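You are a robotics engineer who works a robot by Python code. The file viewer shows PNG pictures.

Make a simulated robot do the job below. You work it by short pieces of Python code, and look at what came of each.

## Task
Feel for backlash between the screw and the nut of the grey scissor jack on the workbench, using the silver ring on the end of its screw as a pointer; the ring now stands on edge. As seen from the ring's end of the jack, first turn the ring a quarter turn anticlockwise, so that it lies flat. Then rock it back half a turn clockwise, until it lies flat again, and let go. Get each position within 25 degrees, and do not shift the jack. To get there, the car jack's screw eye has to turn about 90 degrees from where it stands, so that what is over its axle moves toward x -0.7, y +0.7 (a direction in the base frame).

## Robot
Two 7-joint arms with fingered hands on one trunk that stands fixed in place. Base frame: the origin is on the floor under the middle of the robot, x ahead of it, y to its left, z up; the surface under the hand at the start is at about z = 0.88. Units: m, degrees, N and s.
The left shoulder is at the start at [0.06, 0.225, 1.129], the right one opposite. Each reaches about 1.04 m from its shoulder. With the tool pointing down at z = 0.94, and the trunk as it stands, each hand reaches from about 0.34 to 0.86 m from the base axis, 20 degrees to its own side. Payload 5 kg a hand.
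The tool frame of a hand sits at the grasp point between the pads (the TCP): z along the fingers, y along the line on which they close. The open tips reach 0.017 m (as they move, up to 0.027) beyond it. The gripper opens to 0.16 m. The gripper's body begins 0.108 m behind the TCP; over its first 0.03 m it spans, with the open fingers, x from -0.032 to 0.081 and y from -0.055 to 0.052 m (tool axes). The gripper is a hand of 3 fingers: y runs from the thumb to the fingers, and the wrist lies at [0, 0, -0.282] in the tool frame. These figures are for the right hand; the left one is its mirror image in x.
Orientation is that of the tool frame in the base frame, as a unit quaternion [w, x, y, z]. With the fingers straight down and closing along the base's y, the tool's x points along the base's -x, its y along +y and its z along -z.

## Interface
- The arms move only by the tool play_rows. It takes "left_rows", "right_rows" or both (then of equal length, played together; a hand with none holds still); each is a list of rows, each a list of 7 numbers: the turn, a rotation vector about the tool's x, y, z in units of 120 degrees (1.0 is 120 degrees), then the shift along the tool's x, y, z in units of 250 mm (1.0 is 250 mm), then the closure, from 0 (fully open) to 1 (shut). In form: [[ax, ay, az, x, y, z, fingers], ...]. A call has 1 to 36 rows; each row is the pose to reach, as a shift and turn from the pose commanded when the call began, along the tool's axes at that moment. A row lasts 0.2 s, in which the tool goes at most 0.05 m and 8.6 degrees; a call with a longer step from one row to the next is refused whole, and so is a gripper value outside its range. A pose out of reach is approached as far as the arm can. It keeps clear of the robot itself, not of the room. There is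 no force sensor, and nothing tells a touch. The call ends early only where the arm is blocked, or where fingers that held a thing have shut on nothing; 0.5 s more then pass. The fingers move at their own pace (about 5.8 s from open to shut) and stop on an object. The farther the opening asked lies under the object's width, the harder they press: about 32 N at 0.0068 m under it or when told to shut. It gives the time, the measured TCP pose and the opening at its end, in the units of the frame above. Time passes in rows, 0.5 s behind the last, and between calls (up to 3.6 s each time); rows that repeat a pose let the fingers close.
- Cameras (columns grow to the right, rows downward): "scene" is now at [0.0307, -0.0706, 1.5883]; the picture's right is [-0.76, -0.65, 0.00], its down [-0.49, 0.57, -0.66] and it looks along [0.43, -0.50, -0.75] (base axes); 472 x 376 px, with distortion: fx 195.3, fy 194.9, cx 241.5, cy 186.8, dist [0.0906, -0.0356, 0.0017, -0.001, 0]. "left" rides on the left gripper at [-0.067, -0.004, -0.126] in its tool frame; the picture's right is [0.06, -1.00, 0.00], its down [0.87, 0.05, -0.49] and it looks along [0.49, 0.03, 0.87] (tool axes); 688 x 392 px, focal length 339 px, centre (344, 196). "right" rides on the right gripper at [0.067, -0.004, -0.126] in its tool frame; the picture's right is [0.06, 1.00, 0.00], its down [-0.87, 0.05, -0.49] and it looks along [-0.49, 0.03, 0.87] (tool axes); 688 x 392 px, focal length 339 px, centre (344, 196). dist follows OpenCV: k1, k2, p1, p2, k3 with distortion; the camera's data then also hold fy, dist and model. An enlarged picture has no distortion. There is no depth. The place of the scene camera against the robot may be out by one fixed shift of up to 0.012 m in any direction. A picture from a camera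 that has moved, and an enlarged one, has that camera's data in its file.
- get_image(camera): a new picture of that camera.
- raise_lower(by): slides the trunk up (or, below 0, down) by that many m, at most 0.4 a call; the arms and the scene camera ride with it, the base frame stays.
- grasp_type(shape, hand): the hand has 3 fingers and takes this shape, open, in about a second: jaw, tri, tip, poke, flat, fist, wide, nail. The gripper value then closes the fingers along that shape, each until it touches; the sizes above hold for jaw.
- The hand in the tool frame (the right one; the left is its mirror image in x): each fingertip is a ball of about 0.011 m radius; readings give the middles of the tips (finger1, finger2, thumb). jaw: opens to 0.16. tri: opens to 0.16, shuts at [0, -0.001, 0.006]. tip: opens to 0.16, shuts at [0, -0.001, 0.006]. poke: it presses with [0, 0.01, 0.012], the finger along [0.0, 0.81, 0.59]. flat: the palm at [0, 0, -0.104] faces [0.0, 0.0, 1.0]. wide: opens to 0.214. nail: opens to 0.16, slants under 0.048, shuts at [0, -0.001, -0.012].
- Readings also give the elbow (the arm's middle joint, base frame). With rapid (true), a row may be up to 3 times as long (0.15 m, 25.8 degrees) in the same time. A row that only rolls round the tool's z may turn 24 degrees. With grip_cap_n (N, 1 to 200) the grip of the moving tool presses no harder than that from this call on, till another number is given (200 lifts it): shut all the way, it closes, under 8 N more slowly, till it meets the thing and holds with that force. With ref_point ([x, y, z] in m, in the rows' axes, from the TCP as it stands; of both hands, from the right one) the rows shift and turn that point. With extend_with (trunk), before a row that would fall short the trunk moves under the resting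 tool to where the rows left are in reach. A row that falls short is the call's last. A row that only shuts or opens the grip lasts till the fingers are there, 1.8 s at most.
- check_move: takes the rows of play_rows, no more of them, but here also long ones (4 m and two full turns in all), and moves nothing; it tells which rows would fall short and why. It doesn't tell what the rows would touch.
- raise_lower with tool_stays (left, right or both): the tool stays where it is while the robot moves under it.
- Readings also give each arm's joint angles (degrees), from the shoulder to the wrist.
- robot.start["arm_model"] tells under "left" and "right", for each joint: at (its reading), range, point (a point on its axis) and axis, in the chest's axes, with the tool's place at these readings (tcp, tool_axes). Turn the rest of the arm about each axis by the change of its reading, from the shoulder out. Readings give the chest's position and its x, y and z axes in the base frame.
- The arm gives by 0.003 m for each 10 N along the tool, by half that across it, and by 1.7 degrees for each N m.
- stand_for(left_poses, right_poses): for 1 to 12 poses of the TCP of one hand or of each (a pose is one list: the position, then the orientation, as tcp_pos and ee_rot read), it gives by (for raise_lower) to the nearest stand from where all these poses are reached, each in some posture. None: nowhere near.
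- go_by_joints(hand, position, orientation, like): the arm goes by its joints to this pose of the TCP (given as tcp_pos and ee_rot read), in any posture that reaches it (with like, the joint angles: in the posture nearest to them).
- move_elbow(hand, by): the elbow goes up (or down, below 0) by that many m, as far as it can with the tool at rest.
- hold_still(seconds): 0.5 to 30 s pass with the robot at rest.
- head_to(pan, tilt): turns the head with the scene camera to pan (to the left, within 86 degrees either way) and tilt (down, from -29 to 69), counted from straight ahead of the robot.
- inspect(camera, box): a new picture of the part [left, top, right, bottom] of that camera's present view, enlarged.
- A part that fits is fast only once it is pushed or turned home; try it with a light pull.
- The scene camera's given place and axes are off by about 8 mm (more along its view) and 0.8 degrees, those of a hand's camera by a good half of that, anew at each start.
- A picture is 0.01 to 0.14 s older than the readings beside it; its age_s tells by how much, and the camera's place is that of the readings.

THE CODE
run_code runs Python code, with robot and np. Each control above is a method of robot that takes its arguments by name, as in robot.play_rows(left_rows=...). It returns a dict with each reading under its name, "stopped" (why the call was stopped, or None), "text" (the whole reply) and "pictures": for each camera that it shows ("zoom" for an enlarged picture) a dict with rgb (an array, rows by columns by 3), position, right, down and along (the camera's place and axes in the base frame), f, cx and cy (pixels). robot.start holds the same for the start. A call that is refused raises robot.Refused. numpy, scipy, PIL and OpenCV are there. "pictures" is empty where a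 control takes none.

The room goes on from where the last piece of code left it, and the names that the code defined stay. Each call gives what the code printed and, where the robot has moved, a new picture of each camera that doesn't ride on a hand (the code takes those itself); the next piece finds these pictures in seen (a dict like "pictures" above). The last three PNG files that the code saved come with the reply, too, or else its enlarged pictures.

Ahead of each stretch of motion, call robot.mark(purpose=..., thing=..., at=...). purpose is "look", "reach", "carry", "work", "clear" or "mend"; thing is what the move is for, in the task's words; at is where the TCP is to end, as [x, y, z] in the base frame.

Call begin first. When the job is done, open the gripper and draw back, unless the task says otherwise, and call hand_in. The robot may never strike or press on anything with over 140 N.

Request:
begin()

```text
The code runs in /workdir/runs/start0.
time_s: 0.0
left_tcp_pos: [0.5306, -0.0142, 1.1458]
left_ee_rot: [0.0, 0.0, 1.0, 0.0]
left_width: 0.1598
left_shape: jaw
left_fingertips: [[-0.0149, 0.0912, 0.0065], [0.0148, 0.0912, 0.0059], [-0.0003, -0.092, 0.0053]]
left_joint angles: [-39.5, 31.4, -6.8, 85.4, -39.9, 89.4, 101.8]
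left_elbow: [0.251, 0.1941, 1.4815]
right_tcp_pos: [0.5165, -0.5464, 1.103]
right_ee_rot: [0.0, 0.0, 1.0, 0.0]
right_width: 0.1602
right_shape: jaw
right_fingertips: [[0.0148, 0.09, 0.0065], [-0.0152, 0.0903, 0.0069], [0.0005, -0.0923, 0.0045]]
right_joint angles: [31.6, 16.4, 8.6, 83.9, -46.9, 86.4, -133.4]
right_elbow: [0.193, -0.4209, 1.4534]
trunk travel left (down, up): [-0.517, 0.073]
chest position: [0.0001, -0.0008, 1.1279]
chest axes: [[1.0, 0.0, -0.0001], [0.0, 1.0, 0.0001], [0.0001, -0.0001, 1.0]]
head pan, tilt: [-49.3, 48.8]
at 0 s; pictures: scene
```

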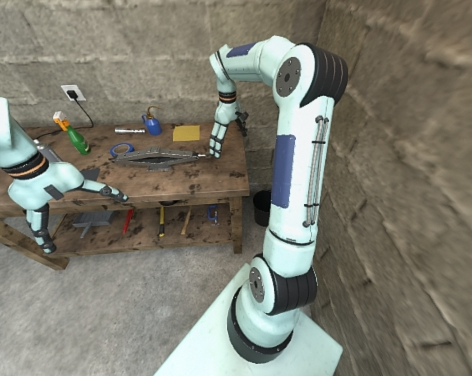

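```python
from PIL import Image
print(robot.start.keys())
print(robot.start['arm_model'])
def save(p,name,s=1):
    im=Image.fromarray(np.array(p['rgb']).astype(np.uint8))
    if s!=1: im=im.resize((int(im.width*s),int(im.height*s)),Image.LANCZOS)
    im.save(name)
def meta(p): return {k:v for k,v in p.items() if k!='rgb'}
S0=robot.start['pictures']['scene']; print(meta(S0))
z=robot.inspect(camera='scene',box=[100,110,260,210]); Z0=z['pictures']['zoom']; print(meta(Z0)); save(Z0,'z0.png')
r=robot.get_image(camera='right'); R0=r['pictures']['right']; print(meta(R0)); save(R0,'r0.png',1.5)
r=robot.get_image(camera='left'); L0=r['pictures']['left']; print(meta(L0)); save(L0,'l0.png',1.5)
```

```text
dict_keys(['stopped', 'text', 'time_s', 'left_tcp_pos', 'left_ee_rot', 'left_width', 'left_shape', 'left_fingertips', 'left_joint angles', 'left_elbow', 'right_tcp_pos', 'right_ee_rot', 'right_width', 'right_shape', 'right_fingertips', 'right_joint angles', 'right_elbow', 'trunk travel left (down, up)', 'chest position', 'chest axes', 'head pan, tilt', 'pictures', 'arm_model'])
{'left': {'at': [-39.47, 31.37, -6.84, 85.44, -39.9, 89.35, 101.82], 'range': [[-129.0, 129.0], [-84.0, 118.0], [-147.0, 147.0], [2.0, 147.0], [-164.0, 164.0], [-164.0, 164.0], [-172.0, 172.0]], 'point': [[0.0599, 0.1664, -0.1604], [0.0599, 0.225, 0.0001], [0.1083, 0.2228, 0.1104], [0.2497, 0.1945, 0.3549], [0.349, 0.1282, 0.3622], [0.5315, -0.0151, 0.3002], [0.5316, -0.0151, 0.2302]], 'axis': [[-0.0001, 0.343, 0.9393], [0.6356, 0.7252, -0.2648], [-0.4018, 0.0179, -0.9156], [0.5526, 0.802, -0.2268], [-0.7599, 0.5965, 0.2583], [0.1772, 0.8477, 0.5001], [-0.0003, 0.0002, 1.0]], 'slides': [False, False, False, False, False, False, False], 'tcp': [0.5316, -0.0151, 0.0184], 'tool_axes': [[-1.0, -0.0001, -0.0003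], [-0.0001, 1.0, -0.0002], [0.0003, -0.0002, -1.0]]}, 'right': {'at': [31.59, 16.44, 8.6, 83.88, -46.88, 86.41, -133.45], 'range': [[-129.0, 129.0], [-84.0, 118.0], [-147.0, 147.0], [2.0, 147.0], [-164.0, 164.0], [-164.0, 164.0], [-172.0, 172.0]], 'point': [[0.0599, -0.1661, -0.1603], [0.0599, -0.2247, 0.0001], [0.0889, -0.2811, 0.1026], [0.1912, -0.4224, 0.3265], [0.2993, -0.4734, 0.3274], [0.5172, -0.5454, 0.2562], [0.5173, -0.5453, 0.1862]], 'axis': [[0.0001, 0.3428, -0.9394], [0.5239, 0.8002, 0.292], [0.2409, -0.468, 0.8503], [0.3958, 0.8473, 0.3542], [0.9068, -0.2996, -0.2966], [0.5961, 0.6288, -0.4993], [0.0009, 0.0006, -1.0]], 'slides': [False, False, False, False, False, False, False], 'tcp': [0.5175, -0.5452, -0.0256], 'tool_axes': [[-1.0, 0.0003, -0.0009], [0.0003, 1.0, 0.0006], [0.0009, 0.0006, -1.0]]}}
{'position': array([ 0.0307, -0.0706,  1.5883]), 'right': array([-0.7583, -0.6519,  0.    ]), 'down': array([-0.4908,  0.571 , -0.6581]), 'along': array([ 0.429 , -0.4991, -0.7529]), 'f': 195.3, 'cx': 241.5, 'cy': 186.8, 'fy': 194.9, 'dist': array([ 0.0906, -0.0356,  0.0017, -0.001 ,  0.    ]), 'model': 'radial', 'age_s': 0.028}
{'position': array([ 0.0307, -0.0706,  1.5883]), 'right': array([-0.7583, -0.6519,  0.    ]), 'down': array([-0.4908,  0.571 , -0.6581]), 'along': array([ 0.429 , -0.4991, -0.7529]), 'f': 595.3, 'cx': 415.5, 'cy': 268.7, 'age_s': 0.028}
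{'position': array([ 0.4505, -0.5469,  1.2292]), 'right': array([-6.100e-02,  9.982e-01,  2.000e-04]), 'down': array([0.8689, 0.053 , 0.4923]), 'along': array([ 0.4913,  0.0302, -0.8705]), 'f': 338.6, 'cx': 344.0, 'cy': 196.0, 'age_s': 0.046}
{'position': array([ 0.5995, -0.0207,  1.2718]), 'right': array([-6.270e-02, -9.981e-01, -5.000e-04]), 'down': array([-0.869 ,  0.0544,  0.4917]), 'along': array([-0.4908,  0.0312, -0.8707]), 'f': 338.6, 'cx': 344.0, 'cy': 196.0, 'age_s': 0.037}
at 0 s; pictures: z0.png, r0.png, l0.png
```

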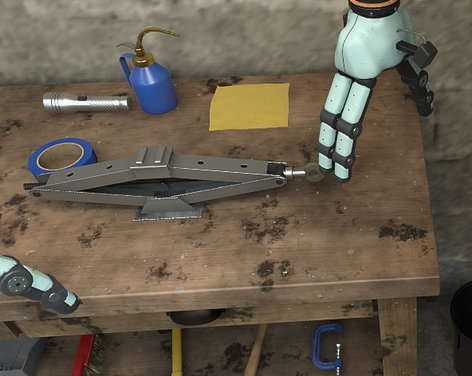

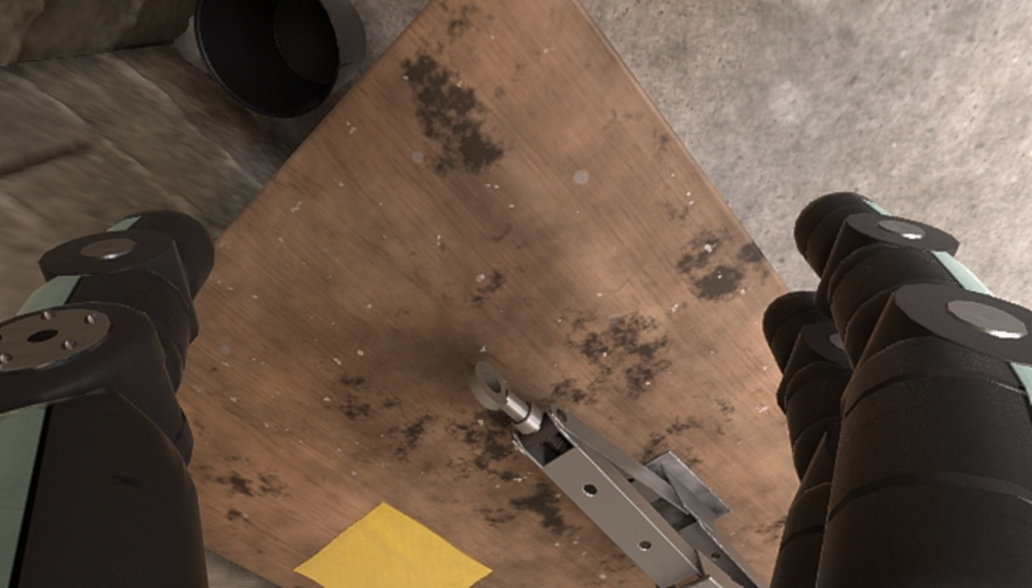

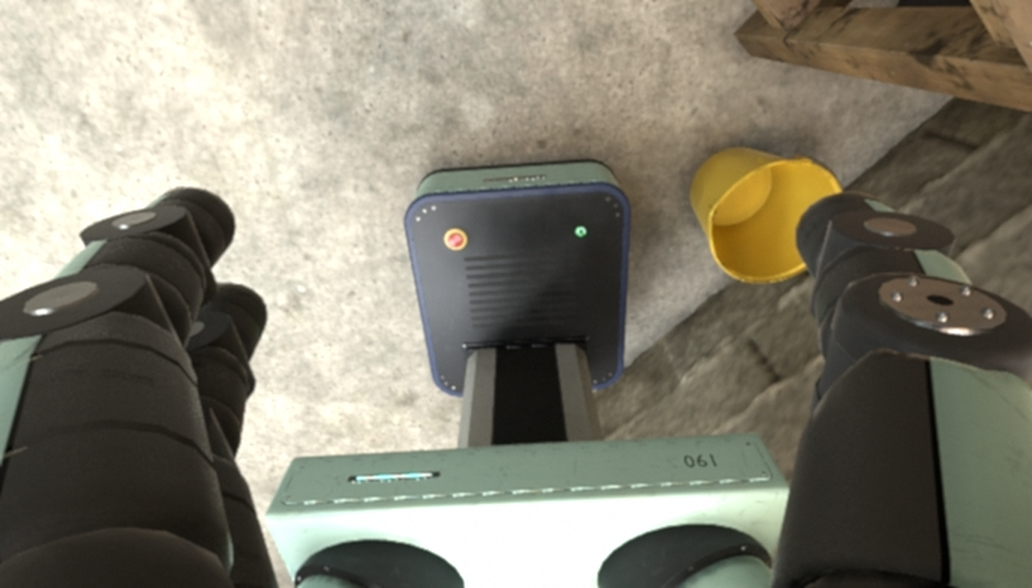

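```python
z=robot.inspect(camera='scene',box=[180,141,220,173]); Z1=z['pictures']['zoom']; print(meta(Z1),Z1['rgb'].shape); save(Z1,'z1.png',2)
z=robot.inspect(camera='right',box=[295,225,415,325]); Z2=z['pictures']['zoom']; print(meta(Z2),Z2['rgb'].shape); save(Z2,'z2.png',2)
z=robot.inspect(camera='scene',box=[105,125,215,195]); Z3=z['pictures']['zoom']; print(meta(Z3),Z3['rgb'].shape); save(Z3,'z3.png',2.5)
```

```text
{'position': array([ 0.0307, -0.0706,  1.5883]), 'right': array([-0.7583, -0.6519,  0.    ]), 'down': array([-0.4908,  0.571 , -0.6581]), 'along': array([ 0.429 , -0.4991, -0.7529]), 'f': 2300.7, 'cx': 720.7, 'cy': 538.5, 'age_s': 0.028} (376, 472, 3)
{'position': array([ 0.4505, -0.5469,  1.2292]), 'right': array([-6.100e-02,  9.982e-01,  2.000e-04]), 'down': array([0.8689, 0.053 , 0.4923]), 'along': array([ 0.4913,  0.0302, -0.8705]), 'f': 1327.4, 'cx': 300.9, 'cy': -113.7, 'age_s': 0.046} (392, 688, 3)
{'position': array([ 0.0307, -0.0706,  1.5883]), 'right': array([-0.7583, -0.6519,  0.    ]), 'down': array([-0.4908,  0.571 , -0.6581]), 'along': array([ 0.429 , -0.4991, -0.7529]), 'f': 873.5, 'cx': 589.3, 'cy': 307.1, 'age_s': 0.028} (376, 472, 3)
at 0 s; pictures: z1.png, z2.png, z3.png
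```

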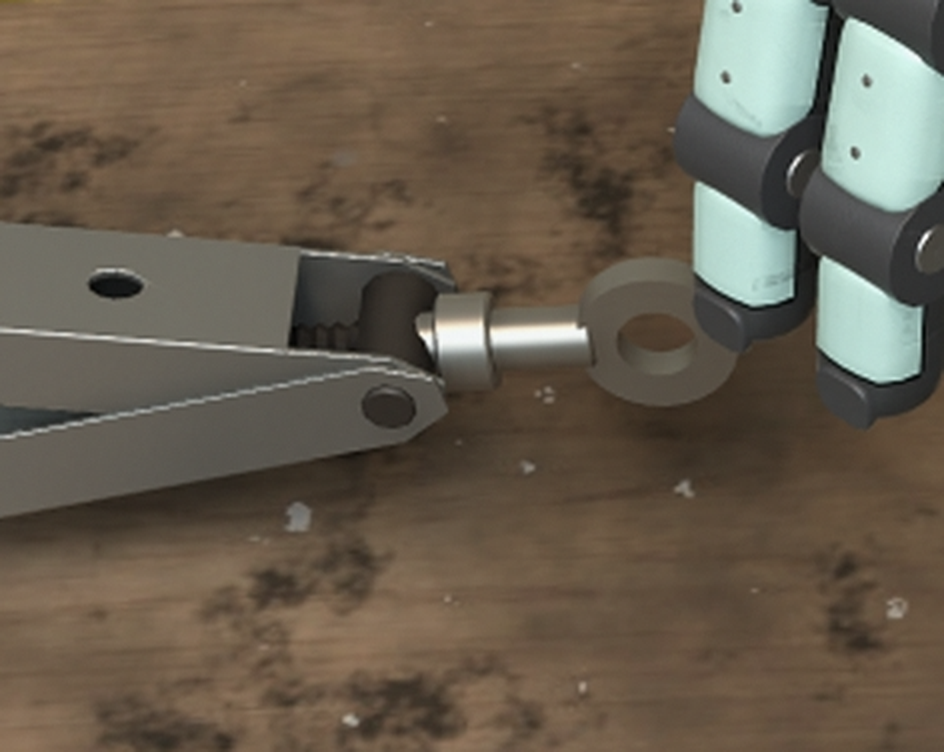

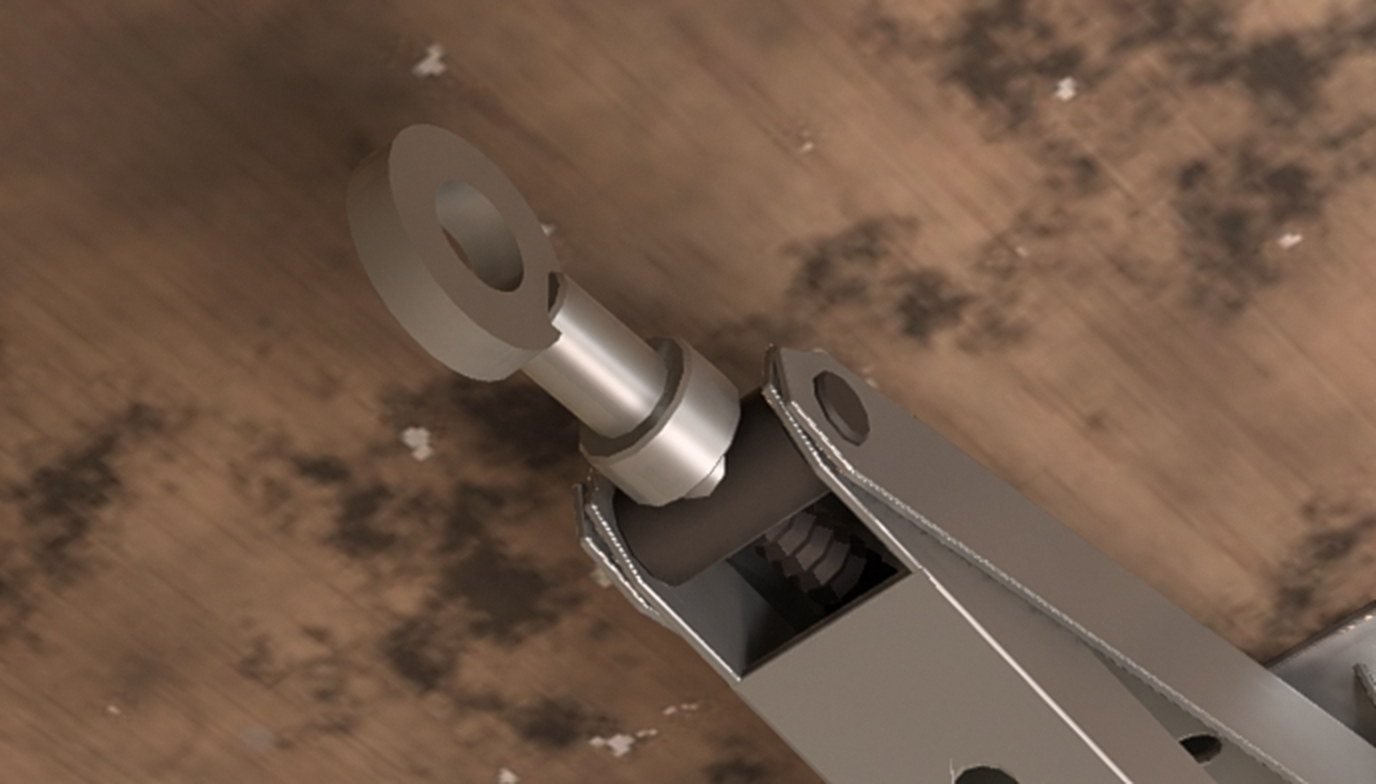

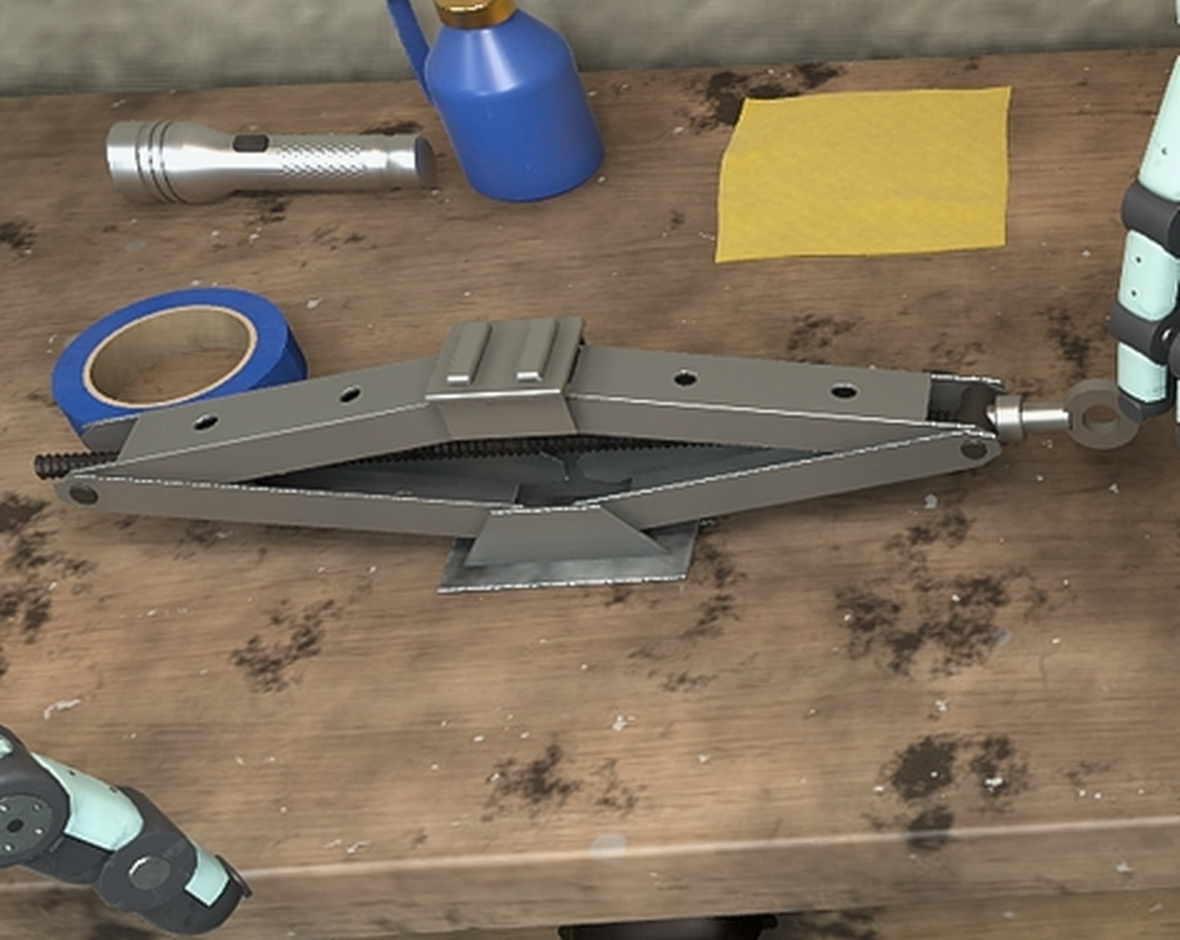

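```python
def ray(P,u,v):
    d=np.array(P['along'])+np.array(P['right'])*(u-P['cx'])/P['f']+np.array(P['down'])*(v-P['cy'])/P['f']
    return np.array(P['position']),d/np.linalg.norm(d)
def tri(*rs):
    A=np.zeros((3,3));b=np.zeros(3)
    for o,d in rs:
        M=np.eye(3)-np.outer(d,d);A+=M;b+=M@o
    p=np.linalg.solve(A,b)
    return p,[np.linalg.norm(np.cross(p-o,d)) for o,d in rs]
def onz(r,z): o,d=r; return o+d*(z-o[2])/d[2]
def proj(P,p):
    q=np.array(p)-P['position']; return np.array([P['cx']+P['f']*(q@P['right'])/(q@P['along']),P['cy']+P['f']*(q@P['down'])/(q@P['along'])])
np.set_printoptions(precision=4,suppress=True)
F={'ring':((Z1,657/2,346/2),(Z2,479/2,235/2)),
'pin':((Z1,388/2,407/2),(Z2,843/2,408/2)),
'h1':((Z1,116/2,283/2),(R0,590/1.5,490/1.5)),
'h2':((Z3,685/2.5,378/2.5),(R0,644/1.5,545/1.5)),
's1':((Z1,683/2,489/2),(Z2,1066/2,89/2)),
's2':((Z1,527/2,467/2),(Z2,1290/2,240/2)),
's3':((Z1,545/2,394/2),(Z2,806/2,143/2)),
'yel':((Z3,1003/2.5,245/2.5),(R0,384/1.5,503/1.5)),
'yel2':((Z3,716/2.5,262/2.5),(R0,492/1.5,570/1.5)),
'basec':((Z3,686/2.5,577/2.5),(R0,670/1.5,451/1.5)),
'basec2':((Z3,439/2.5,591/2.5),(R0,729/1.5,510/1.5)),
}
for k,v in F.items(): print(k,*tri(*[ray(*a) for a in v]))
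for k,(u,v) in {'pinR':(973,449),'pinL':(83,494)}.items(): print(k,onz(ray(Z3,u/2.5,v/2.5),0.94))
for k,(u,v) in {'h1':(843,391),'h4':(205,422)}.items(): print(k,onz(ray(Z3,u/2.5,v/2.5),0.96))
for k,(u,v) in {'tab edge':(432,0),'te2':(215,245),'fe':(578,0),'fe2':(785,290),'back':(207,550),'back2':(255,587)}.items(): print(k,onz(ray(R0,u/1.5,v/1.5),0.88))
for k,(u,v) in {'wallfloor':(0,68),'wf2':(180,42),'wf3':(270,205),'wf4':(225,110)}.items(): print(k,onz(ray(R0,u/1.5,v/1.5),0.0))
z=robot.inspect(camera='scene',box=[0,0,472,376]); Z4=z['pictures']['zoom']; print(meta(Z4)); save(Z4,'z4.png',2.5)
z=robot.inspect(camera='scene',box=[190,100,330,280]); Z5=z['pictures']['zoom']; print(meta(Z5)); save(Z5,'z5.png',2.5)
```

```text
ring [ 0.6768 -0.5507  0.9413] [np.float64(0.008174637848109548), np.float64(0.008174637848109486)]
pin [ 0.7027 -0.498   0.9441] [np.float64(0.007813126013353166), np.float64(0.007813126013353256)]
h1 [ 0.7535 -0.4728  0.9672] [np.float64(0.007598461213134141), np.float64(0.007598461213134275)]
h2 [ 0.8005 -0.4257  0.9783] [np.float64(0.007004485121610315), np.float64(0.0070044851216100055)]
s1 [ 0.6031 -0.4899  0.9905] [np.float64(0.01581474766183496), np.float64(0.015814747661834997)]
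s2 [ 0.6149 -0.4658  1.0036] [np.float64(0.012955001068446237), np.float64(0.012955001068446268)]
s3 [ 0.6539 -0.5086  0.9602] [np.float64(0.00039746601251658225), np.float64(0.0003974660125169747)]
yel [ 0.8561 -0.6444  0.9061] [np.float64(0.007816973107773259), np.float64(0.007816973107773439)]
yel2 [ 0.9632 -0.5393  0.9015] [np.float64(0.006754075470696716), np.float64(0.006754075470696502)]
basec [ 0.7863 -0.3865  0.8935] [np.float64(0.007488986871918769), np.float64(0.00748898687191888)]
basec2 [ 0.8674 -0.3088  0.8903] [np.float64(0.006992362087732449), np.float64(0.006992362087732142)]
pinR [ 0.6963 -0.4981  0.94  ]
pinL [ 0.9719 -0.2211  0.94  ]
h1 [ 0.7506 -0.473   0.96  ]
h4 [ 0.948  -0.2749  0.96  ]
tab edge [ 0.45   -0.5969  0.88  ]
te2 [ 0.6192 -0.7624  0.88  ]
fe [ 0.4447 -0.5102  0.88  ]
fe2 [ 0.6311 -0.3238  0.88  ]
back [ 0.9926 -0.8557  0.88  ]
back2 [ 1.06   -0.8161  0.88  ]
wallfloor [ 0.6385 -1.6833  0.    ]
wf2 [ 0.5613 -1.2707  0.    ]
wf3 [ 0.924  -1.1411  0.    ]
wf4 [ 0.6983 -1.2042  0.    ]
{'position': array([ 0.0307, -0.0706,  1.5883]), 'right': array([-0.7583, -0.6519,  0.    ]), 'down': array([-0.4908,  0.571 , -0.6581]), 'along': array([ 0.429 , -0.4991, -0.7529]), 'f': 198.3, 'cx': 241.7, 'cy': 188.5, 'age_s': 0.028}
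{'position': array([ 0.0307, -0.0706,  1.5883]), 'right': array([-0.7583, -0.6519,  0.    ]), 'down': array([-0.4908,  0.571 , -0.6581]), 'along': array([ 0.429 , -0.4991, -0.7529]), 'f': 414.7, 'cx': 197.6, 'cy': 181.9, 'age_s': 0.028}
at 0 s; pictures: z4.png, z5.png
```

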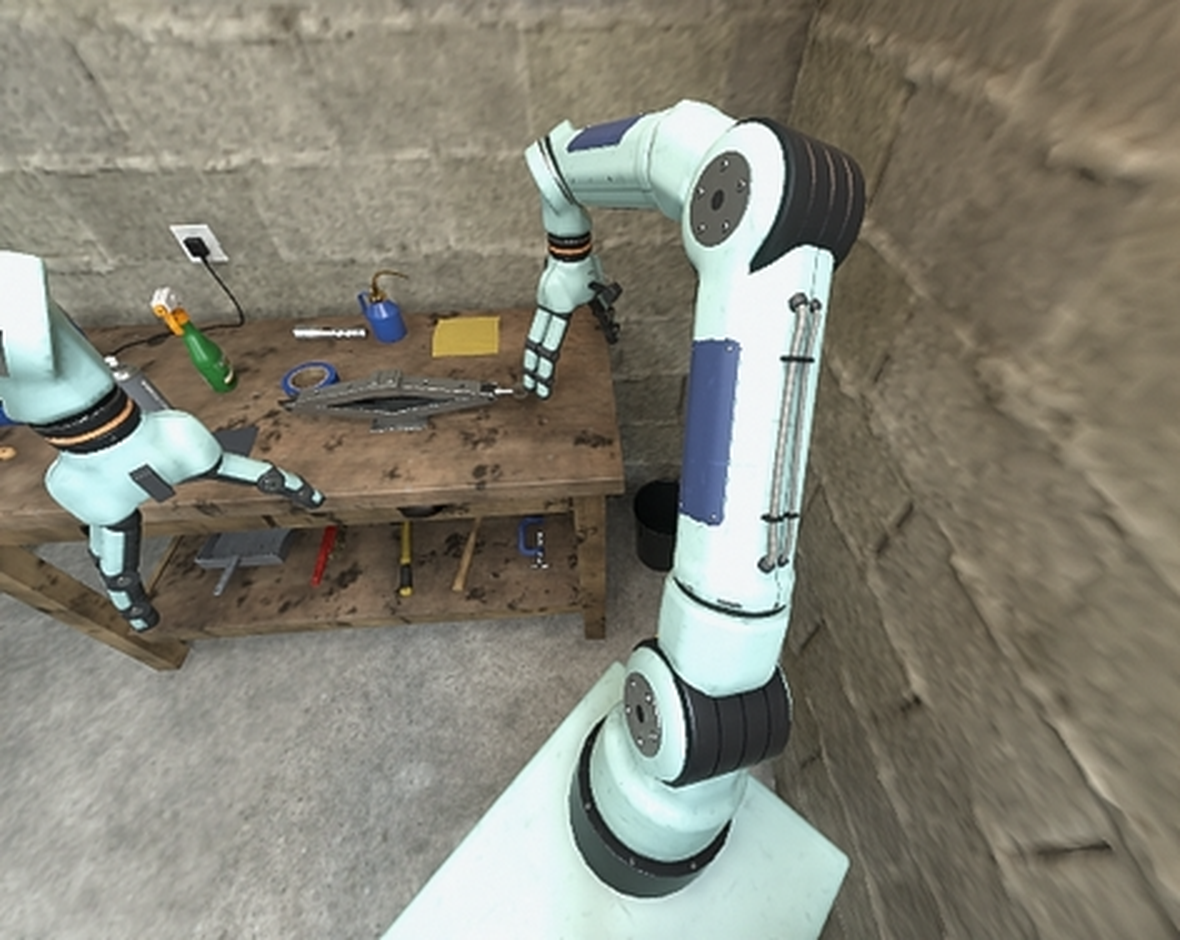

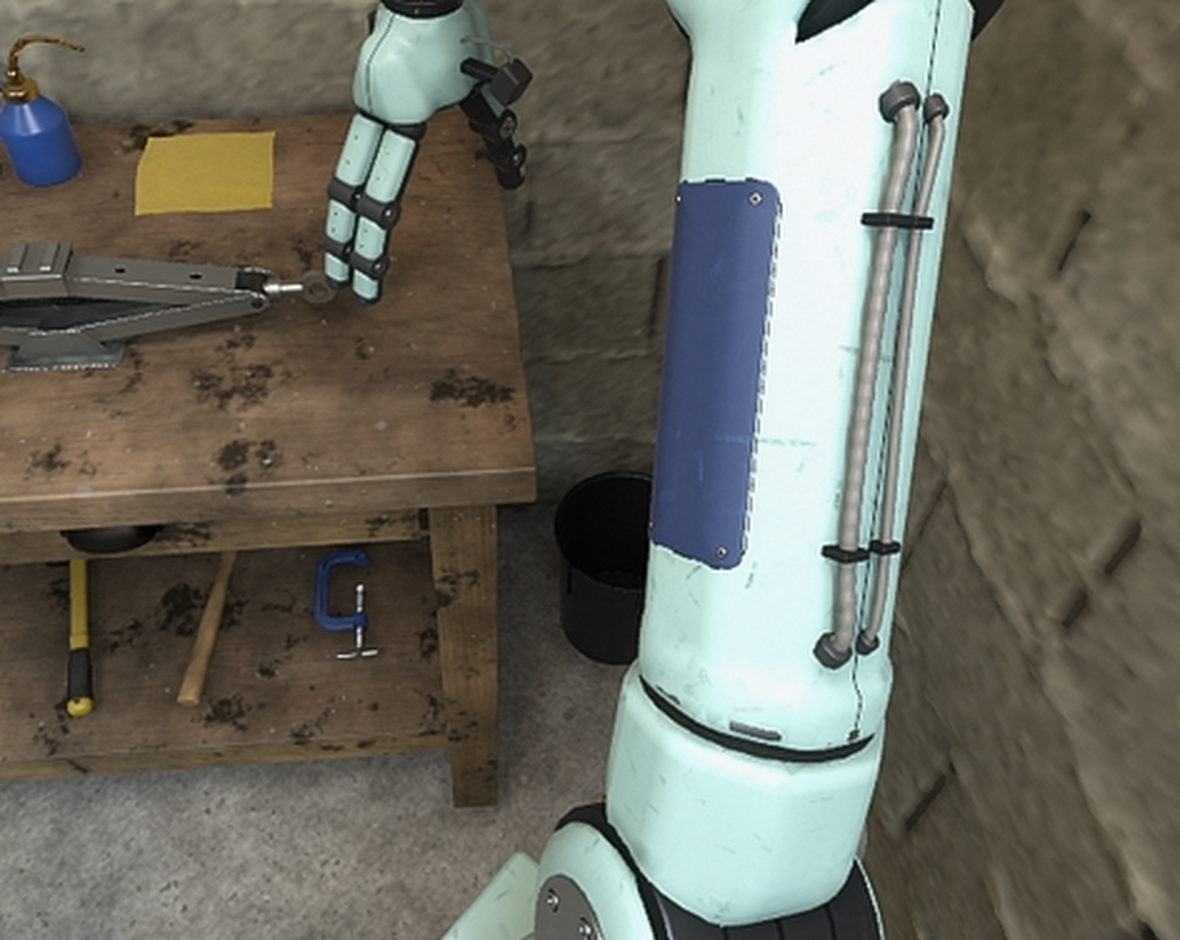

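```python
from scipy.spatial.transform import Rotation as Rot, Slerp
from scipy.optimize import least_squares
AM=robot.start['arm_model']['right']
chest=np.array(robot.start['chest position'])
def fk(q,chest=chest):
    R=np.eye(3);t=np.zeros(3);pts=[]
    for i in range(7):
        p=np.array(AM['point'][i]);ax=np.array(AM['axis'][i]);ax/=np.linalg.norm(ax)
        pts.append(R@p+t+chest)
        Ri=Rot.from_rotvec(ax*np.radians(q[i]-AM['at'][i])).as_matrix()
        t=R@(p-Ri@p)+t;R=R@Ri
    return R@np.array(AM['tcp'])+t+chest,R@np.array(AM['tool_axes']).T,np.array(pts)
rng=np.array(AM['range'])
def ik(p,R,q0,w=1e-4):
    def f(q):
        pp,RR,_=fk(q); return np.r_[pp-p,0.3*Rot.from_matrix(RR@R.T).as_rotvec(),w*np.radians(q-q0)]
    s=least_squares(f,np.clip(q0,rng[:,0]+.1,rng[:,1]-.1),bounds=(rng[:,0],rng[:,1]))
    return s.x,np.linalg.norm(s.fun[:6])
def q2R(q): return Rot.from_quat([q[1],q[2],q[3],q[0]]).as_matrix()
def R2q(R): q=Rot.from_matrix(R).as_quat(); return [q[3],q[0],q[1],q[2]]
def rot(ax,deg): ax=np.array(ax,float); return Rot.from_rotvec(ax/np.linalg.norm(ax)*np.radians(deg)).as_matrix()
a=np.array([1,1,0])/2**.5; up=np.array([0,0,1.]); n=np.cross(a,up)
def Rg(th): return np.c_[up,n,a]@rot([0,1,0],-th)
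print(Rg(15))
def rows_for(p0,R0,poses):
    return [list(np.degrees(Rot.from_matrix(R0.T@R).as_rotvec())/120)+list(R0.T@(p-p0)/0.25)+[float(g)] for p,R,g in poses]
C=np.array([0.68,-0.553,0.935])
p0=np.array(robot.start['right_tcp_pos']);Rs=q2R(robot.start['right_ee_rot'])
for th in (12,20,30):
    q=np.array(AM['at'])
    R1=Rg(th);p1=C-0.09*R1[:,2]
    sl=Slerp([0,1],Rot.from_matrix([Rs,R1]))
    print('th',th,np.degrees(Rot.from_matrix(Rs.T@R1).magnitude()))
    poses=[]
    for s in np.linspace(0,1,21)[1:]:
        p=p0+(p1-p0)*s;R=sl(s).as_matrix();q,e=ik(p,R,q);poses.append((p,R,0))
        if round(s*20)%4==0: print(q.round(0),round(e,4),fk(q)[2][[3,5]].round(3).tolist())
    q,e=ik(C,R1,q);print(q.round(0),e,fk(q)[2][[3,5]]);poses.append((C,R1,0))
    for ph in (-45,-90,-45,0,45,90): poses.append((C,R1@rot([0,0,1],ph),0))
    print(robot.check_move(right_rows=rows_for(p0,Rs,poses))['text'])
for k,(u,v) in {'w1':(600,340),'w2':(950,100)}.items(): p=onz(ray(L0,u/1.5,v/1.5),0.0);print(k,p,p@a)
```

```text
[[ 0.183   0.7071  0.683 ]
 [ 0.183  -0.7071  0.683 ]
 [ 0.9659  0.     -0.2588]]
th 12 145.3968782465937
[  37.   31.    6.   63.  -41.  108. -133.] 0.0 [[0.253, -0.468, 1.386], [0.555, -0.65, 1.34]]
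[  43.   45.    5.   43.  -37.  130. -130.] 0.0 [[0.289, -0.513, 1.296], [0.556, -0.745, 1.267]]
[  50.   56.    5.   31.  -26.  139. -116.] 0.0 [[0.291, -0.545, 1.214], [0.525, -0.81, 1.179]]
[ 56.  58.   4.  40.   1. 124. -90.] 0.0 [[0.264, -0.567, 1.196], [0.475, -0.832, 1.089]]
[ 59.  55.   1.  58.  30. 105. -73.] 0.0 [[0.243, -0.576, 1.21], [0.423, -0.81, 1.012]]
[ 52.  57.   2.  62.  37.  94. -70.] 2.1983125138835935e-08 [[ 0.2786 -0.5549  1.2091]
 [ 0.4851 -0.7479  0.9936]]
right hand would fall short: row 26 (row 26: the arm is stretched; short by 0.002 m and 278.0 degrees; another posture of the arm reaches the last pose; with extend_with the robot looks for a place from which the rows are in reach)
right fingertips at the last pose, as now bent (base frame): [[0.683, -0.571, 0.846], [0.662, -0.55, 0.846], [0.698, -0.535, 1.024]]
th 20 143.46233854842302
[  36.   29.    6.   64.  -41.  106. -130.] 0.0 [[0.249, -0.464, 1.393], [0.553, -0.642, 1.345]]
[  42.   42.    4.   47.  -34.  123. -124.] 0.0 [[0.282, -0.504, 1.317], [0.555, -0.729, 1.283]]
[  48.   51.    4.   39.  -21.  128. -107.] 0.0 [[0.284, -0.537, 1.254], [0.527, -0.791, 1.207]]
[ 53.  52.   1.  46.   3. 116. -85.] 0.0 [[0.265, -0.555, 1.238], [0.481, -0.816, 1.129]]
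[ 55.  50.  -3.  62.  29.  99. -68.] 0.0 [[0.25, -0.56, 1.25], [0.433, -0.8, 1.062]]
[ 49.  53.  -3.  65.  37.  89. -66.] 2.0177265603310494e-08 [[ 0.2852 -0.5411  1.2401]
 [ 0.4927 -0.7402  1.0314]]
right hand would fall short: row 26 (row 26: joint 7 at its end (1 is at the shoulder); short by 0.001 m and 74.0 degrees; another posture of the arm reaches the last pose; with extend_with the robot looks for a place from which the rows are in reach)
right fingertips at the last pose, as now bent (base frame): [[0.675, -0.579, 0.848], [0.654, -0.558, 0.848], [0.707, -0.526, 1.02]]
th 30 141.2908076966991
[  35.   28.    6.   67.  -41.  103. -127.] 0.0 [[0.244, -0.458, 1.402], [0.551, -0.63, 1.351]]
[  40.   38.    4.   52.  -33.  115. -117.] 0.0 [[0.275, -0.493, 1.341], [0.555, -0.708, 1.3]]
[  45.   45.    2.   46.  -19.  118. -100.] 0.0 [[0.279, -0.521, 1.294], [0.532, -0.765, 1.239]]
[ 48.  46.  -4.  52.   4. 108. -79.] 0.0 [[0.27, -0.534, 1.281], [0.493, -0.79, 1.176]]
[ 49.  44.  -8.  65.  27.  93. -61.] 0.0 [[0.259, -0.536, 1.292], [0.452, -0.781, 1.121]]
[ 43.  48.  -8.  67.  34.  82. -59.] 1.8569408579989595e-08 [[ 0.2937 -0.521   1.2728]
 [ 0.5074 -0.7256  1.0759]]
right hand would fall short: row 26, 27 (row 26: joint 7 at its end (1 is at the shoulder); short by 0.0 m and 84.0 degrees; another posture of the arm reaches the last pose; with extend_with the robot looks for a place from which the rows are in reach)
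right fingertips at the last pose, as now bent (base frame): [[0.664, -0.59, 0.854], [0.643, -0.569, 0.854], [0.717, -0.516, 1.012]]
w1 [-0.2931 -0.2192  0.    ] -0.3622130652645016
w2 [ 0.3443 -1.0325  0.    ] -0.4865977738835488
at 0 s; pictures: scene
```

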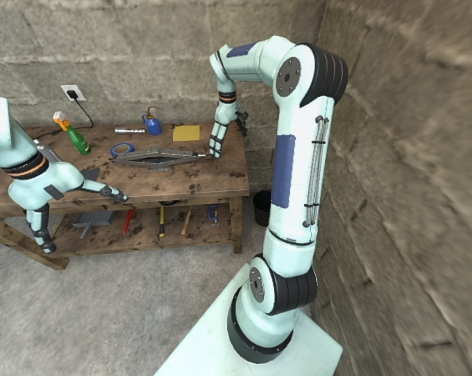

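```python
def chk(poses,p=p0,R=Rs):
    t=robot.check_move(right_rows=rows_for(p,R,poses))['text']; return t.split('\n')[0]
for th in (12,15):
    R1=Rg(th);p1=C-0.07*R1[:,2]
    sl=Slerp([0,1],Rot.from_matrix([Rs,R1]))
    base=[(p0+(p1-p0)*s,sl(s).as_matrix(),0) for s in np.linspace(0,1,11)[1:]]+[(C,R1,0)]
    print(th,'base',chk(base))
    print('neg',chk(base+[(C,R1@rot([0,0,1],ph),0) for ph in range(-10,-131,-10)]))
    print('pos',chk(base+[(C,R1@rot([0,0,1],ph),0) for ph in range(10,131,10)]))
    print('all',chk(base+[(C,R1@rot([0,0,1],ph),0) for ph in list(range(-15,-91,-15))+list(range(-75,91,15))]))
# self-motion family at the grip pose
R1=Rg(14)
for dz in (0.05,0,-0.1):
  q=np.array([52,57,2,62,37,94,-70.])
  for q3 in (-45,-30,-15,0,15,30,45):
    def f(x):
        qq=np.r_[x[:2],q3,x[2:]];pp,RR,_=fk(qq,chest+[0,0,dz]); return np.r_[pp-C,0.3*Rot.from_matrix(RR@R1.T).as_rotvec()]
    s=least_squares(f,np.delete(q,2));qq=np.r_[s.x[:2],q3,s.x[2:]];print(dz,qq.round(0),fk(qq,chest+[0,0,dz])[2][3],round(s.cost,8))
```

```text
12 base every row is in reach
neg every row is in reach
pos right hand would fall short: row 16 (row 16: the arm is stretched; short by 0.001 m and 325.0 degrees; another posture of the arm reaches the last pose; with extend_with the robot looks for a place from which the rows are in reach)
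all right hand would fall short: row 26 (row 26: the arm is stretched; short by 0.001 m and 319.0 degrees; another posture of the arm reaches the last pose; with extend_with the robot looks for a place from which the rows are in reach)
15 base every row is in reach
neg every row is in reach
pos right hand would fall short: row 16 (row 16: the arm is stretched; short by 0.001 m and 323.0 degrees; another posture of the arm reaches the last pose; with extend_with the robot looks for a place from which the rows are in reach)
all right hand would fall short: row 26 (row 26: the arm is stretched; short by 0.002 m and 316.0 degrees; another posture of the arm reaches the last pose; with extend_with the robot looks for a place from which the rows are in reach)
0.05 [ 33.  68. -45.  59.  58. 122. -89.] [ 0.3668 -0.4854  1.2127] 0.0
0.05 [ 39.  64. -30.  59.  52. 111. -83.] [ 0.3418 -0.5104  1.2261] 0.0
0.05 [ 45.  62. -15.  59.  45. 101. -78.] [ 0.315  -0.5338  1.2306] 0.0
0.05 [ 52.  61.   0.  59.  37.  93. -72.] [ 0.2876 -0.5551  1.2271] 0.0
0.05 [ 59.  62.  15.  59.  28.  85. -65.] [ 0.2603 -0.5738  1.2161] 0.0
0.05 [ 66.  64.  30.  59.  17.  79. -57.] [ 0.2338 -0.5892  1.1974] 0.0
0.05 [ 71.  68.  45.  59.   4.  74. -48.] [ 0.2093 -0.6003  1.1708] 0.0
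0 [ 31.  63. -45.  63.  56. 123. -87.] [ 0.3634 -0.4805  1.2043] 0.0
0 [ 37.  59. -30.  63.  51. 111. -81.] [ 0.3364 -0.5057  1.2173] 0.0
0 [ 44.  56. -15.  63.  44. 101. -76.] [ 0.3086 -0.5294  1.2213] 0.0
0 [ 51.  55.   0.  63.  37.  93. -70.] [ 0.2809 -0.5512  1.2174] 0.0
0 [ 59.  56.  15.  63.  29.  85. -63.] [ 0.2535 -0.5709  1.2062] 0.0
0 [ 66.  59.  30.  63.  19.  79. -55.] [ 0.2271 -0.588   1.1873] 0.0
0 [ 72.  63.  45.  63.   6.  73. -46.] [ 0.2025 -0.6017  1.1602] 0.0
-0.1 [ 27.  53. -45.  67.  51. 122. -81.] [ 0.3456 -0.4694  1.1757] 0.0
-0.1 [ 34.  49. -30.  67.  47. 112. -75.] [ 0.3175 -0.493   1.1863] 0.0
-0.1 [ 41.  46. -15.  67.  42. 102. -70.] [ 0.2904 -0.5153  1.1887] 0.0
-0.1 [ 49.  46.   0.  67.  36.  94. -64.] [ 0.2644 -0.5363  1.1844] 0.0
-0.1 [ 57.  46.  15.  67.  29.  87. -57.] [ 0.2394 -0.5563  1.1738] 0.0
-0.1 [ 65.  49.  30.  67.  21.  81. -50.] [ 0.2154 -0.5751  1.1563] 0.0
-0.1 [ 71.  53.  45.  67.  10.  75. -42.] [ 0.1928 -0.5924  1.1309] 0.0
at 0 s; pictures: scene
```

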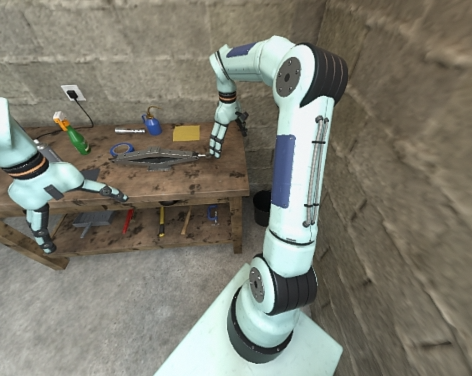

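```python
def rows_for(p0,R0,poses):
    out=[];prev=np.zeros(3)
    for p,R,g in poses:
        v=np.degrees(Rot.from_matrix(R0.T@R).as_rotvec());m=np.linalg.norm(v)
        if m>1e-6:
            v2=v*(m-360)/m
            if np.linalg.norm(v2-prev)<np.linalg.norm(v-prev): v=v2
        prev=v
        out.append([float(x) for x in list(v/120)+list(R0.T@(p-p0)/0.25)+[g]])
    return out
TH=14
R1=Rg(TH);p1=np.array([0.68,-0.553,0.938])-0.075*R1[:,2]
sl=Slerp([0,1],Rot.from_matrix([Rs,R1]))
base=[(p0+(p1-p0)*s,sl(s).as_matrix(),0) for s in np.linspace(0,1,11)[1:]]+[(C,R1,0)]
t=chk(base+[(C,R1@rot([0,0,1],ph),0) for ph in list(range(-15,-91,-15))+list(range(-75,106,15))]);print(t)
def ease(N,k=3):
    v=np.array([min(1,(i+1)/(k+1),(N-i)/(k+1)) for i in range(N)]);s=np.cumsum(v);return s/s[-1]
N=24
poses=[]
for i,s in enumerate(ease(N)):
    sx=s**1.6
    p=p0+(p1-p0)*np.array([sx,sx,s]);poses.append((p,sl(s).as_matrix(),0.72*min(1,(i+1)/22)))
q=np.array(AM['at']);lo=9
for p,R,g in poses:
    q,e=ik(p,R,q);w=0.104-0.08*max(0,g-0.1)
    pts=np.array([[x,y,z] for x in(-.035,.035) for y,z in((-w,.027),(w,.027),(-.065,-.11),(.065,-.11))])
    zz=(pts@R.T+p)[:,2].min();lo=min(lo,zz)
    print(q.round(0),round(e,4),round(zz,3),round(fk(q)[2][5]@a,3))
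t2=chk(poses);print(t2)
if t.startswith('every') and t2.startswith('every') and lo>0.905:
    robot.mark(purpose='reach',thing='silver ring on the jack screw',at=[float(x) for x in p1])
    r=robot.play_rows(right_rows=rows_for(p0,Rs,poses));print(r['text'])
    cur=(p1,R1)
    r1=robot.get_image(camera='right');P1=r1['pictures']['right'];save(P1,'r1.png',2);print(meta(P1))
    z=robot.inspect(camera='scene',box=[180,120,280,200]);Z6=z['pictures']['zoom'];save(Z6,'z6.png',2.5);print(meta(Z6))
```

```text
every row is in reach
[  32.   17.    8.   83.  -46.   88. -133.] 0.0 1.072 -0.023
[  32.   18.    8.   81.  -45.   90. -133.] 0.0 1.064 -0.028
[  33.   20.    7.   78.  -44.   93. -133.] 0.0 1.053 -0.035
[  34.   23.    6.   74.  -42.   97. -133.] 0.0 1.039 -0.046
[  35.   26.    5.   71.  -40.  102. -132.] 0.0 1.025 -0.059
[  37.   29.    5.   67.  -38.  106. -131.] 0.0 1.012 -0.072
[  38.   31.    4.   63.  -36.  110. -130.] 0.0 1.001 -0.087
[  40.   34.    4.   60.  -35.  114. -129.] 0.0 0.99 -0.102
[  41.   37.    4.   56.  -33.  118. -127.] 0.0 0.98 -0.117
[  43.   40.    4.   53.  -30.  121. -125.] 0.0 0.971 -0.133
[  45.   42.    3.   50.  -28.  123. -122.] 0.0 0.963 -0.149
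[  46.   45.    3.   48.  -25.  125. -119.] 0.0 0.956 -0.165
[  48.   47.    3.   46.  -22.  126. -115.] 0.0 0.95 -0.18
[  49.   49.    3.   45.  -18.  127. -111.] 0.0 0.944 -0.194
[  50.   50.    2.   45.  -12.  126. -107.] 0.0 0.939 -0.207
[  51.   52.    0.   45.   -7.  125. -102.] 0.0 0.935 -0.219
[ 52.  52.  -0.  46.  -1. 123. -98.] 0.0 0.931 -0.23
[ 53.  53.  -1.  48.   5. 120. -93.] 0.0 0.928 -0.239
[ 53.  54.  -3.  50.  12. 117. -88.] 0.0 0.925 -0.246
[ 54.  54.  -4.  53.  18. 114. -84.] 0.0 0.922 -0.252
[ 54.  54.  -5.  56.  24. 110. -80.] 0.0 0.92 -0.255
[ 54.  54.  -6.  58.  29. 108. -77.] 0.0 0.918 -0.256
[ 54.  54.  -6.  60.  32. 106. -75.] 0.0 0.916 -0.257
[ 54.  54.  -6.  60.  34. 105. -74.] 0.0 0.916 -0.256
every row is in reach
time_s: 5.3
left_tcp_pos: [0.5307, -0.0144, 1.1456]
left_ee_rot: [0.0, 0.0, 1.0, 0.0]
left_width: 0.1598
left_shape: jaw
left_fingertips: [[-0.0149, 0.0912, 0.0065], [0.0148, 0.0912, 0.0059], [-0.0003, -0.092, 0.0053]]
left_joint angles: [-39.5, 31.4, -6.8, 85.4, -39.9, 89.4, 101.8]
left_elbow: [0.251, 0.1941, 1.4815]
right_tcp_pos: [0.6291, -0.6042, 0.9553]
right_ee_rot: [-0.237, 0.729, 0.304, 0.566]
right_width: 0.0429
right_shape: jaw
right_fingertips: [[0.0143, 0.0321, 0.0058], [-0.0149, 0.0325, 0.0063], [0.0001, -0.0338, 0.0055]]
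right_joint angles: [56.1, 53.9, -1.2, 59.8, 31.1, 102.2, -71.7]
right_elbow: [0.2526, -0.5666, 1.2209]
right joints allow a turn about the tool's z of: [280.0, -150.0]
trunk travel left (down, up): [-0.517, 0.073]
chest position: [0.0001, -0.0009, 1.1279]
chest axes: [[1.0, 0.0, -0.0001], [0.0, 1.0, 0.0002], [0.0001, -0.0002, 1.0]]
head pan, tilt: [-49.3, 48.8]
{'position': array([ 0.5506, -0.6751,  1.0511]), 'right': array([ 0.7198, -0.6916,  0.0609]), 'down': array([-0.4463, -0.5282, -0.7223]), 'along': array([ 0.5318,  0.4927, -0.6888]), 'f': 338.6, 'cx': 344.0, 'cy': 196.0, 'age_s': 0.02}
{'position': array([ 0.0307, -0.0708,  1.5883]), 'right': array([-0.7584, -0.6518,  0.    ]), 'down': array([-0.4908,  0.571 , -0.658 ]), 'along': array([ 0.429, -0.499, -0.753]), 'f': 923.1, 'cx': 289.1, 'cy': 313.8, 'age_s': 0.035}
at 5 s; pictures: scene, r1.png, z6.png
```

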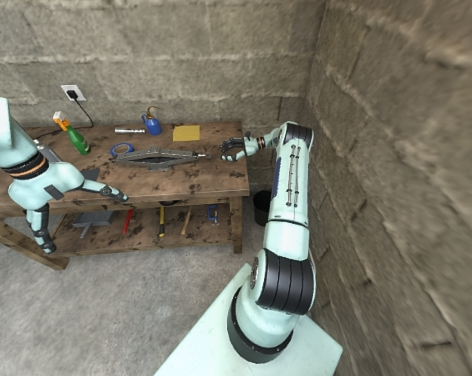

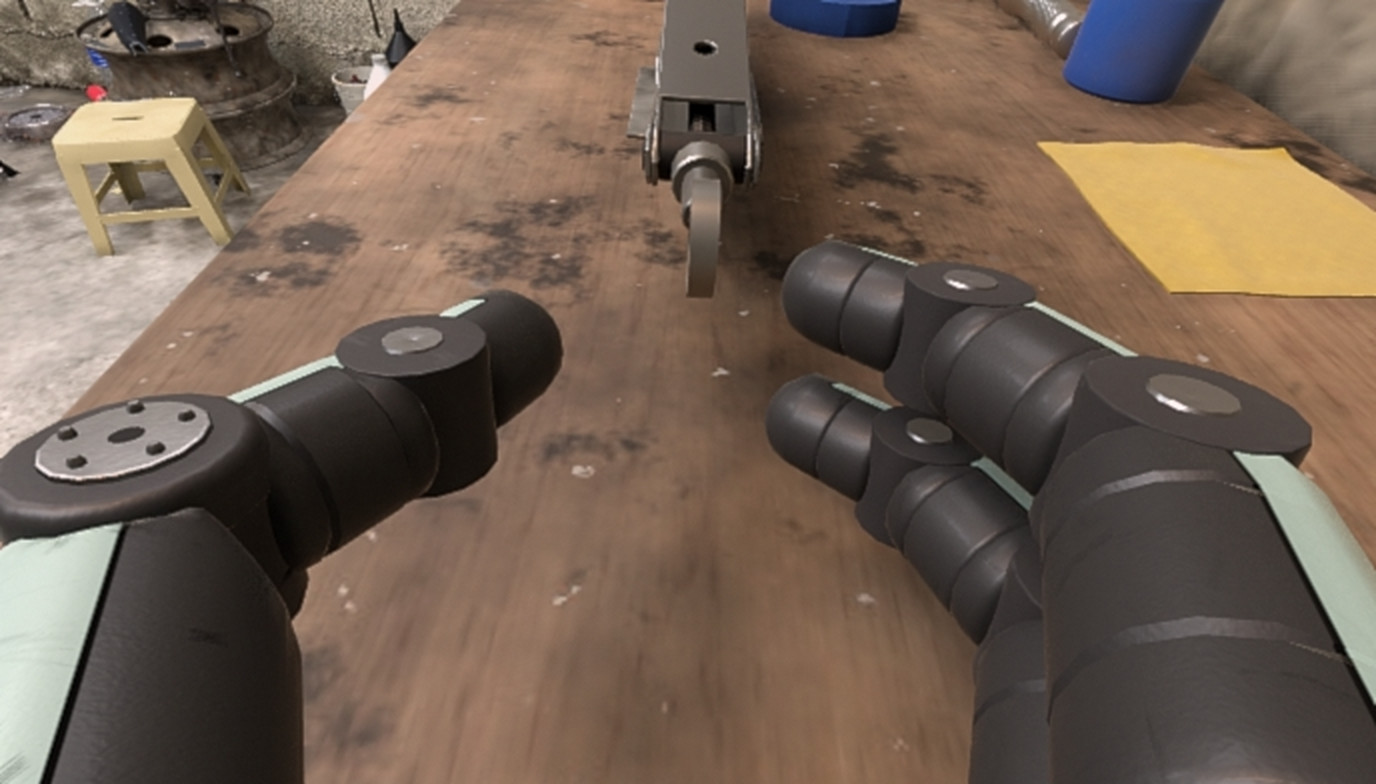

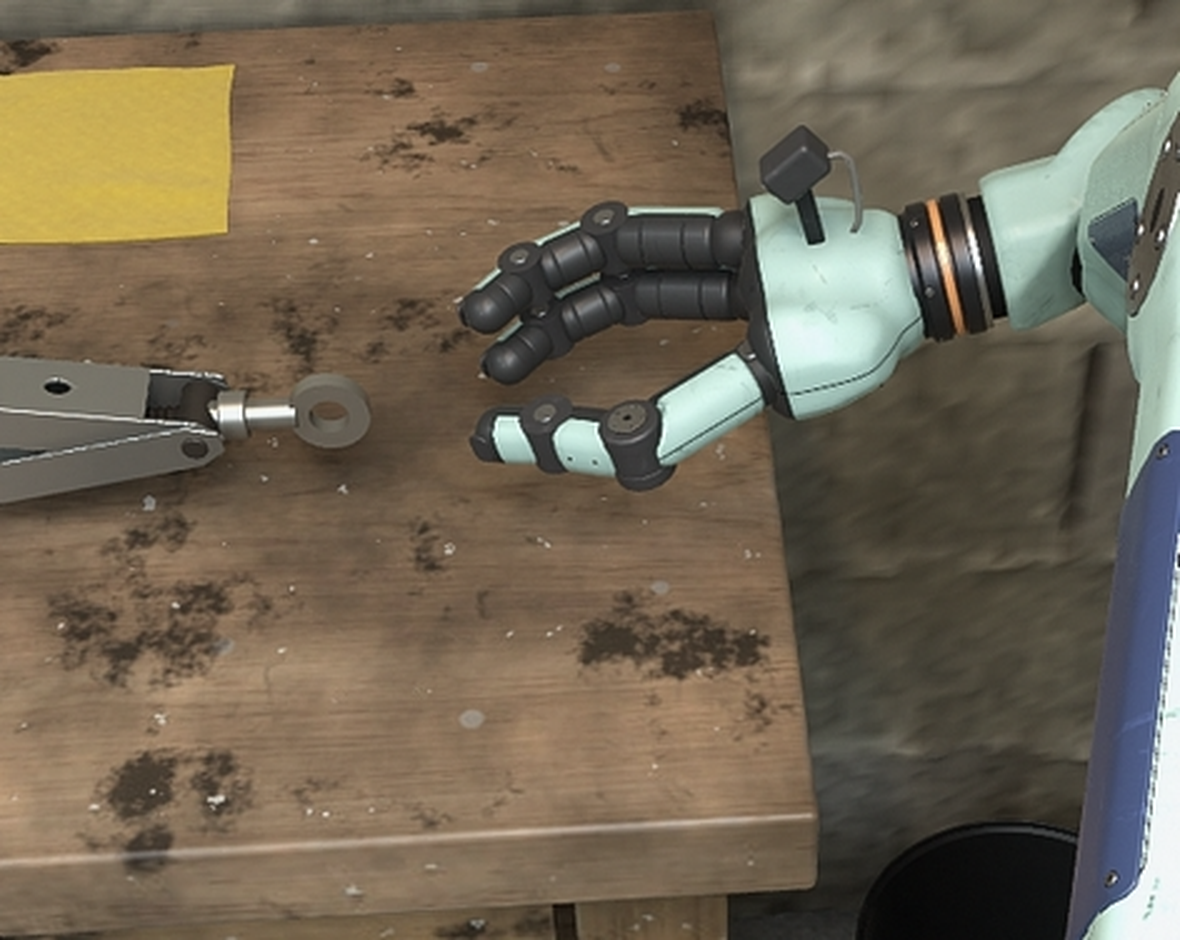

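```python
rd1=r
z=robot.inspect(camera='right',box=[270,10,440,160]);Z7=z['pictures']['zoom'];save(Z7,'z7.png',2);print(meta(Z7))
z=robot.inspect(camera='scene',box=[190,128,254,179]);Z8=z['pictures']['zoom'];save(Z8,'z8.png',3);print(meta(Z8))
save(R0,'r0b.png',2)
```

```text
{'position': array([ 0.5506, -0.6751,  1.0511]), 'right': array([ 0.7198, -0.6916,  0.0609]), 'down': array([-0.4463, -0.5282, -0.7223]), 'along': array([ 0.5318,  0.4927, -0.6888]), 'f': 884.9, 'cx': 315.3, 'cy': 486.1, 'age_s': 0.02}
{'position': array([ 0.0307, -0.0708,  1.5883]), 'right': array([-0.7584, -0.6518,  0.    ]), 'down': array([-0.4908,  0.571 , -0.658 ]), 'along': array([ 0.429, -0.499, -0.753]), 'f': 1448.4, 'cx': 379.4, 'cy': 434.0, 'age_s': 0.035}
at 5 s; pictures: z7.png, z8.png, r0b.png
```

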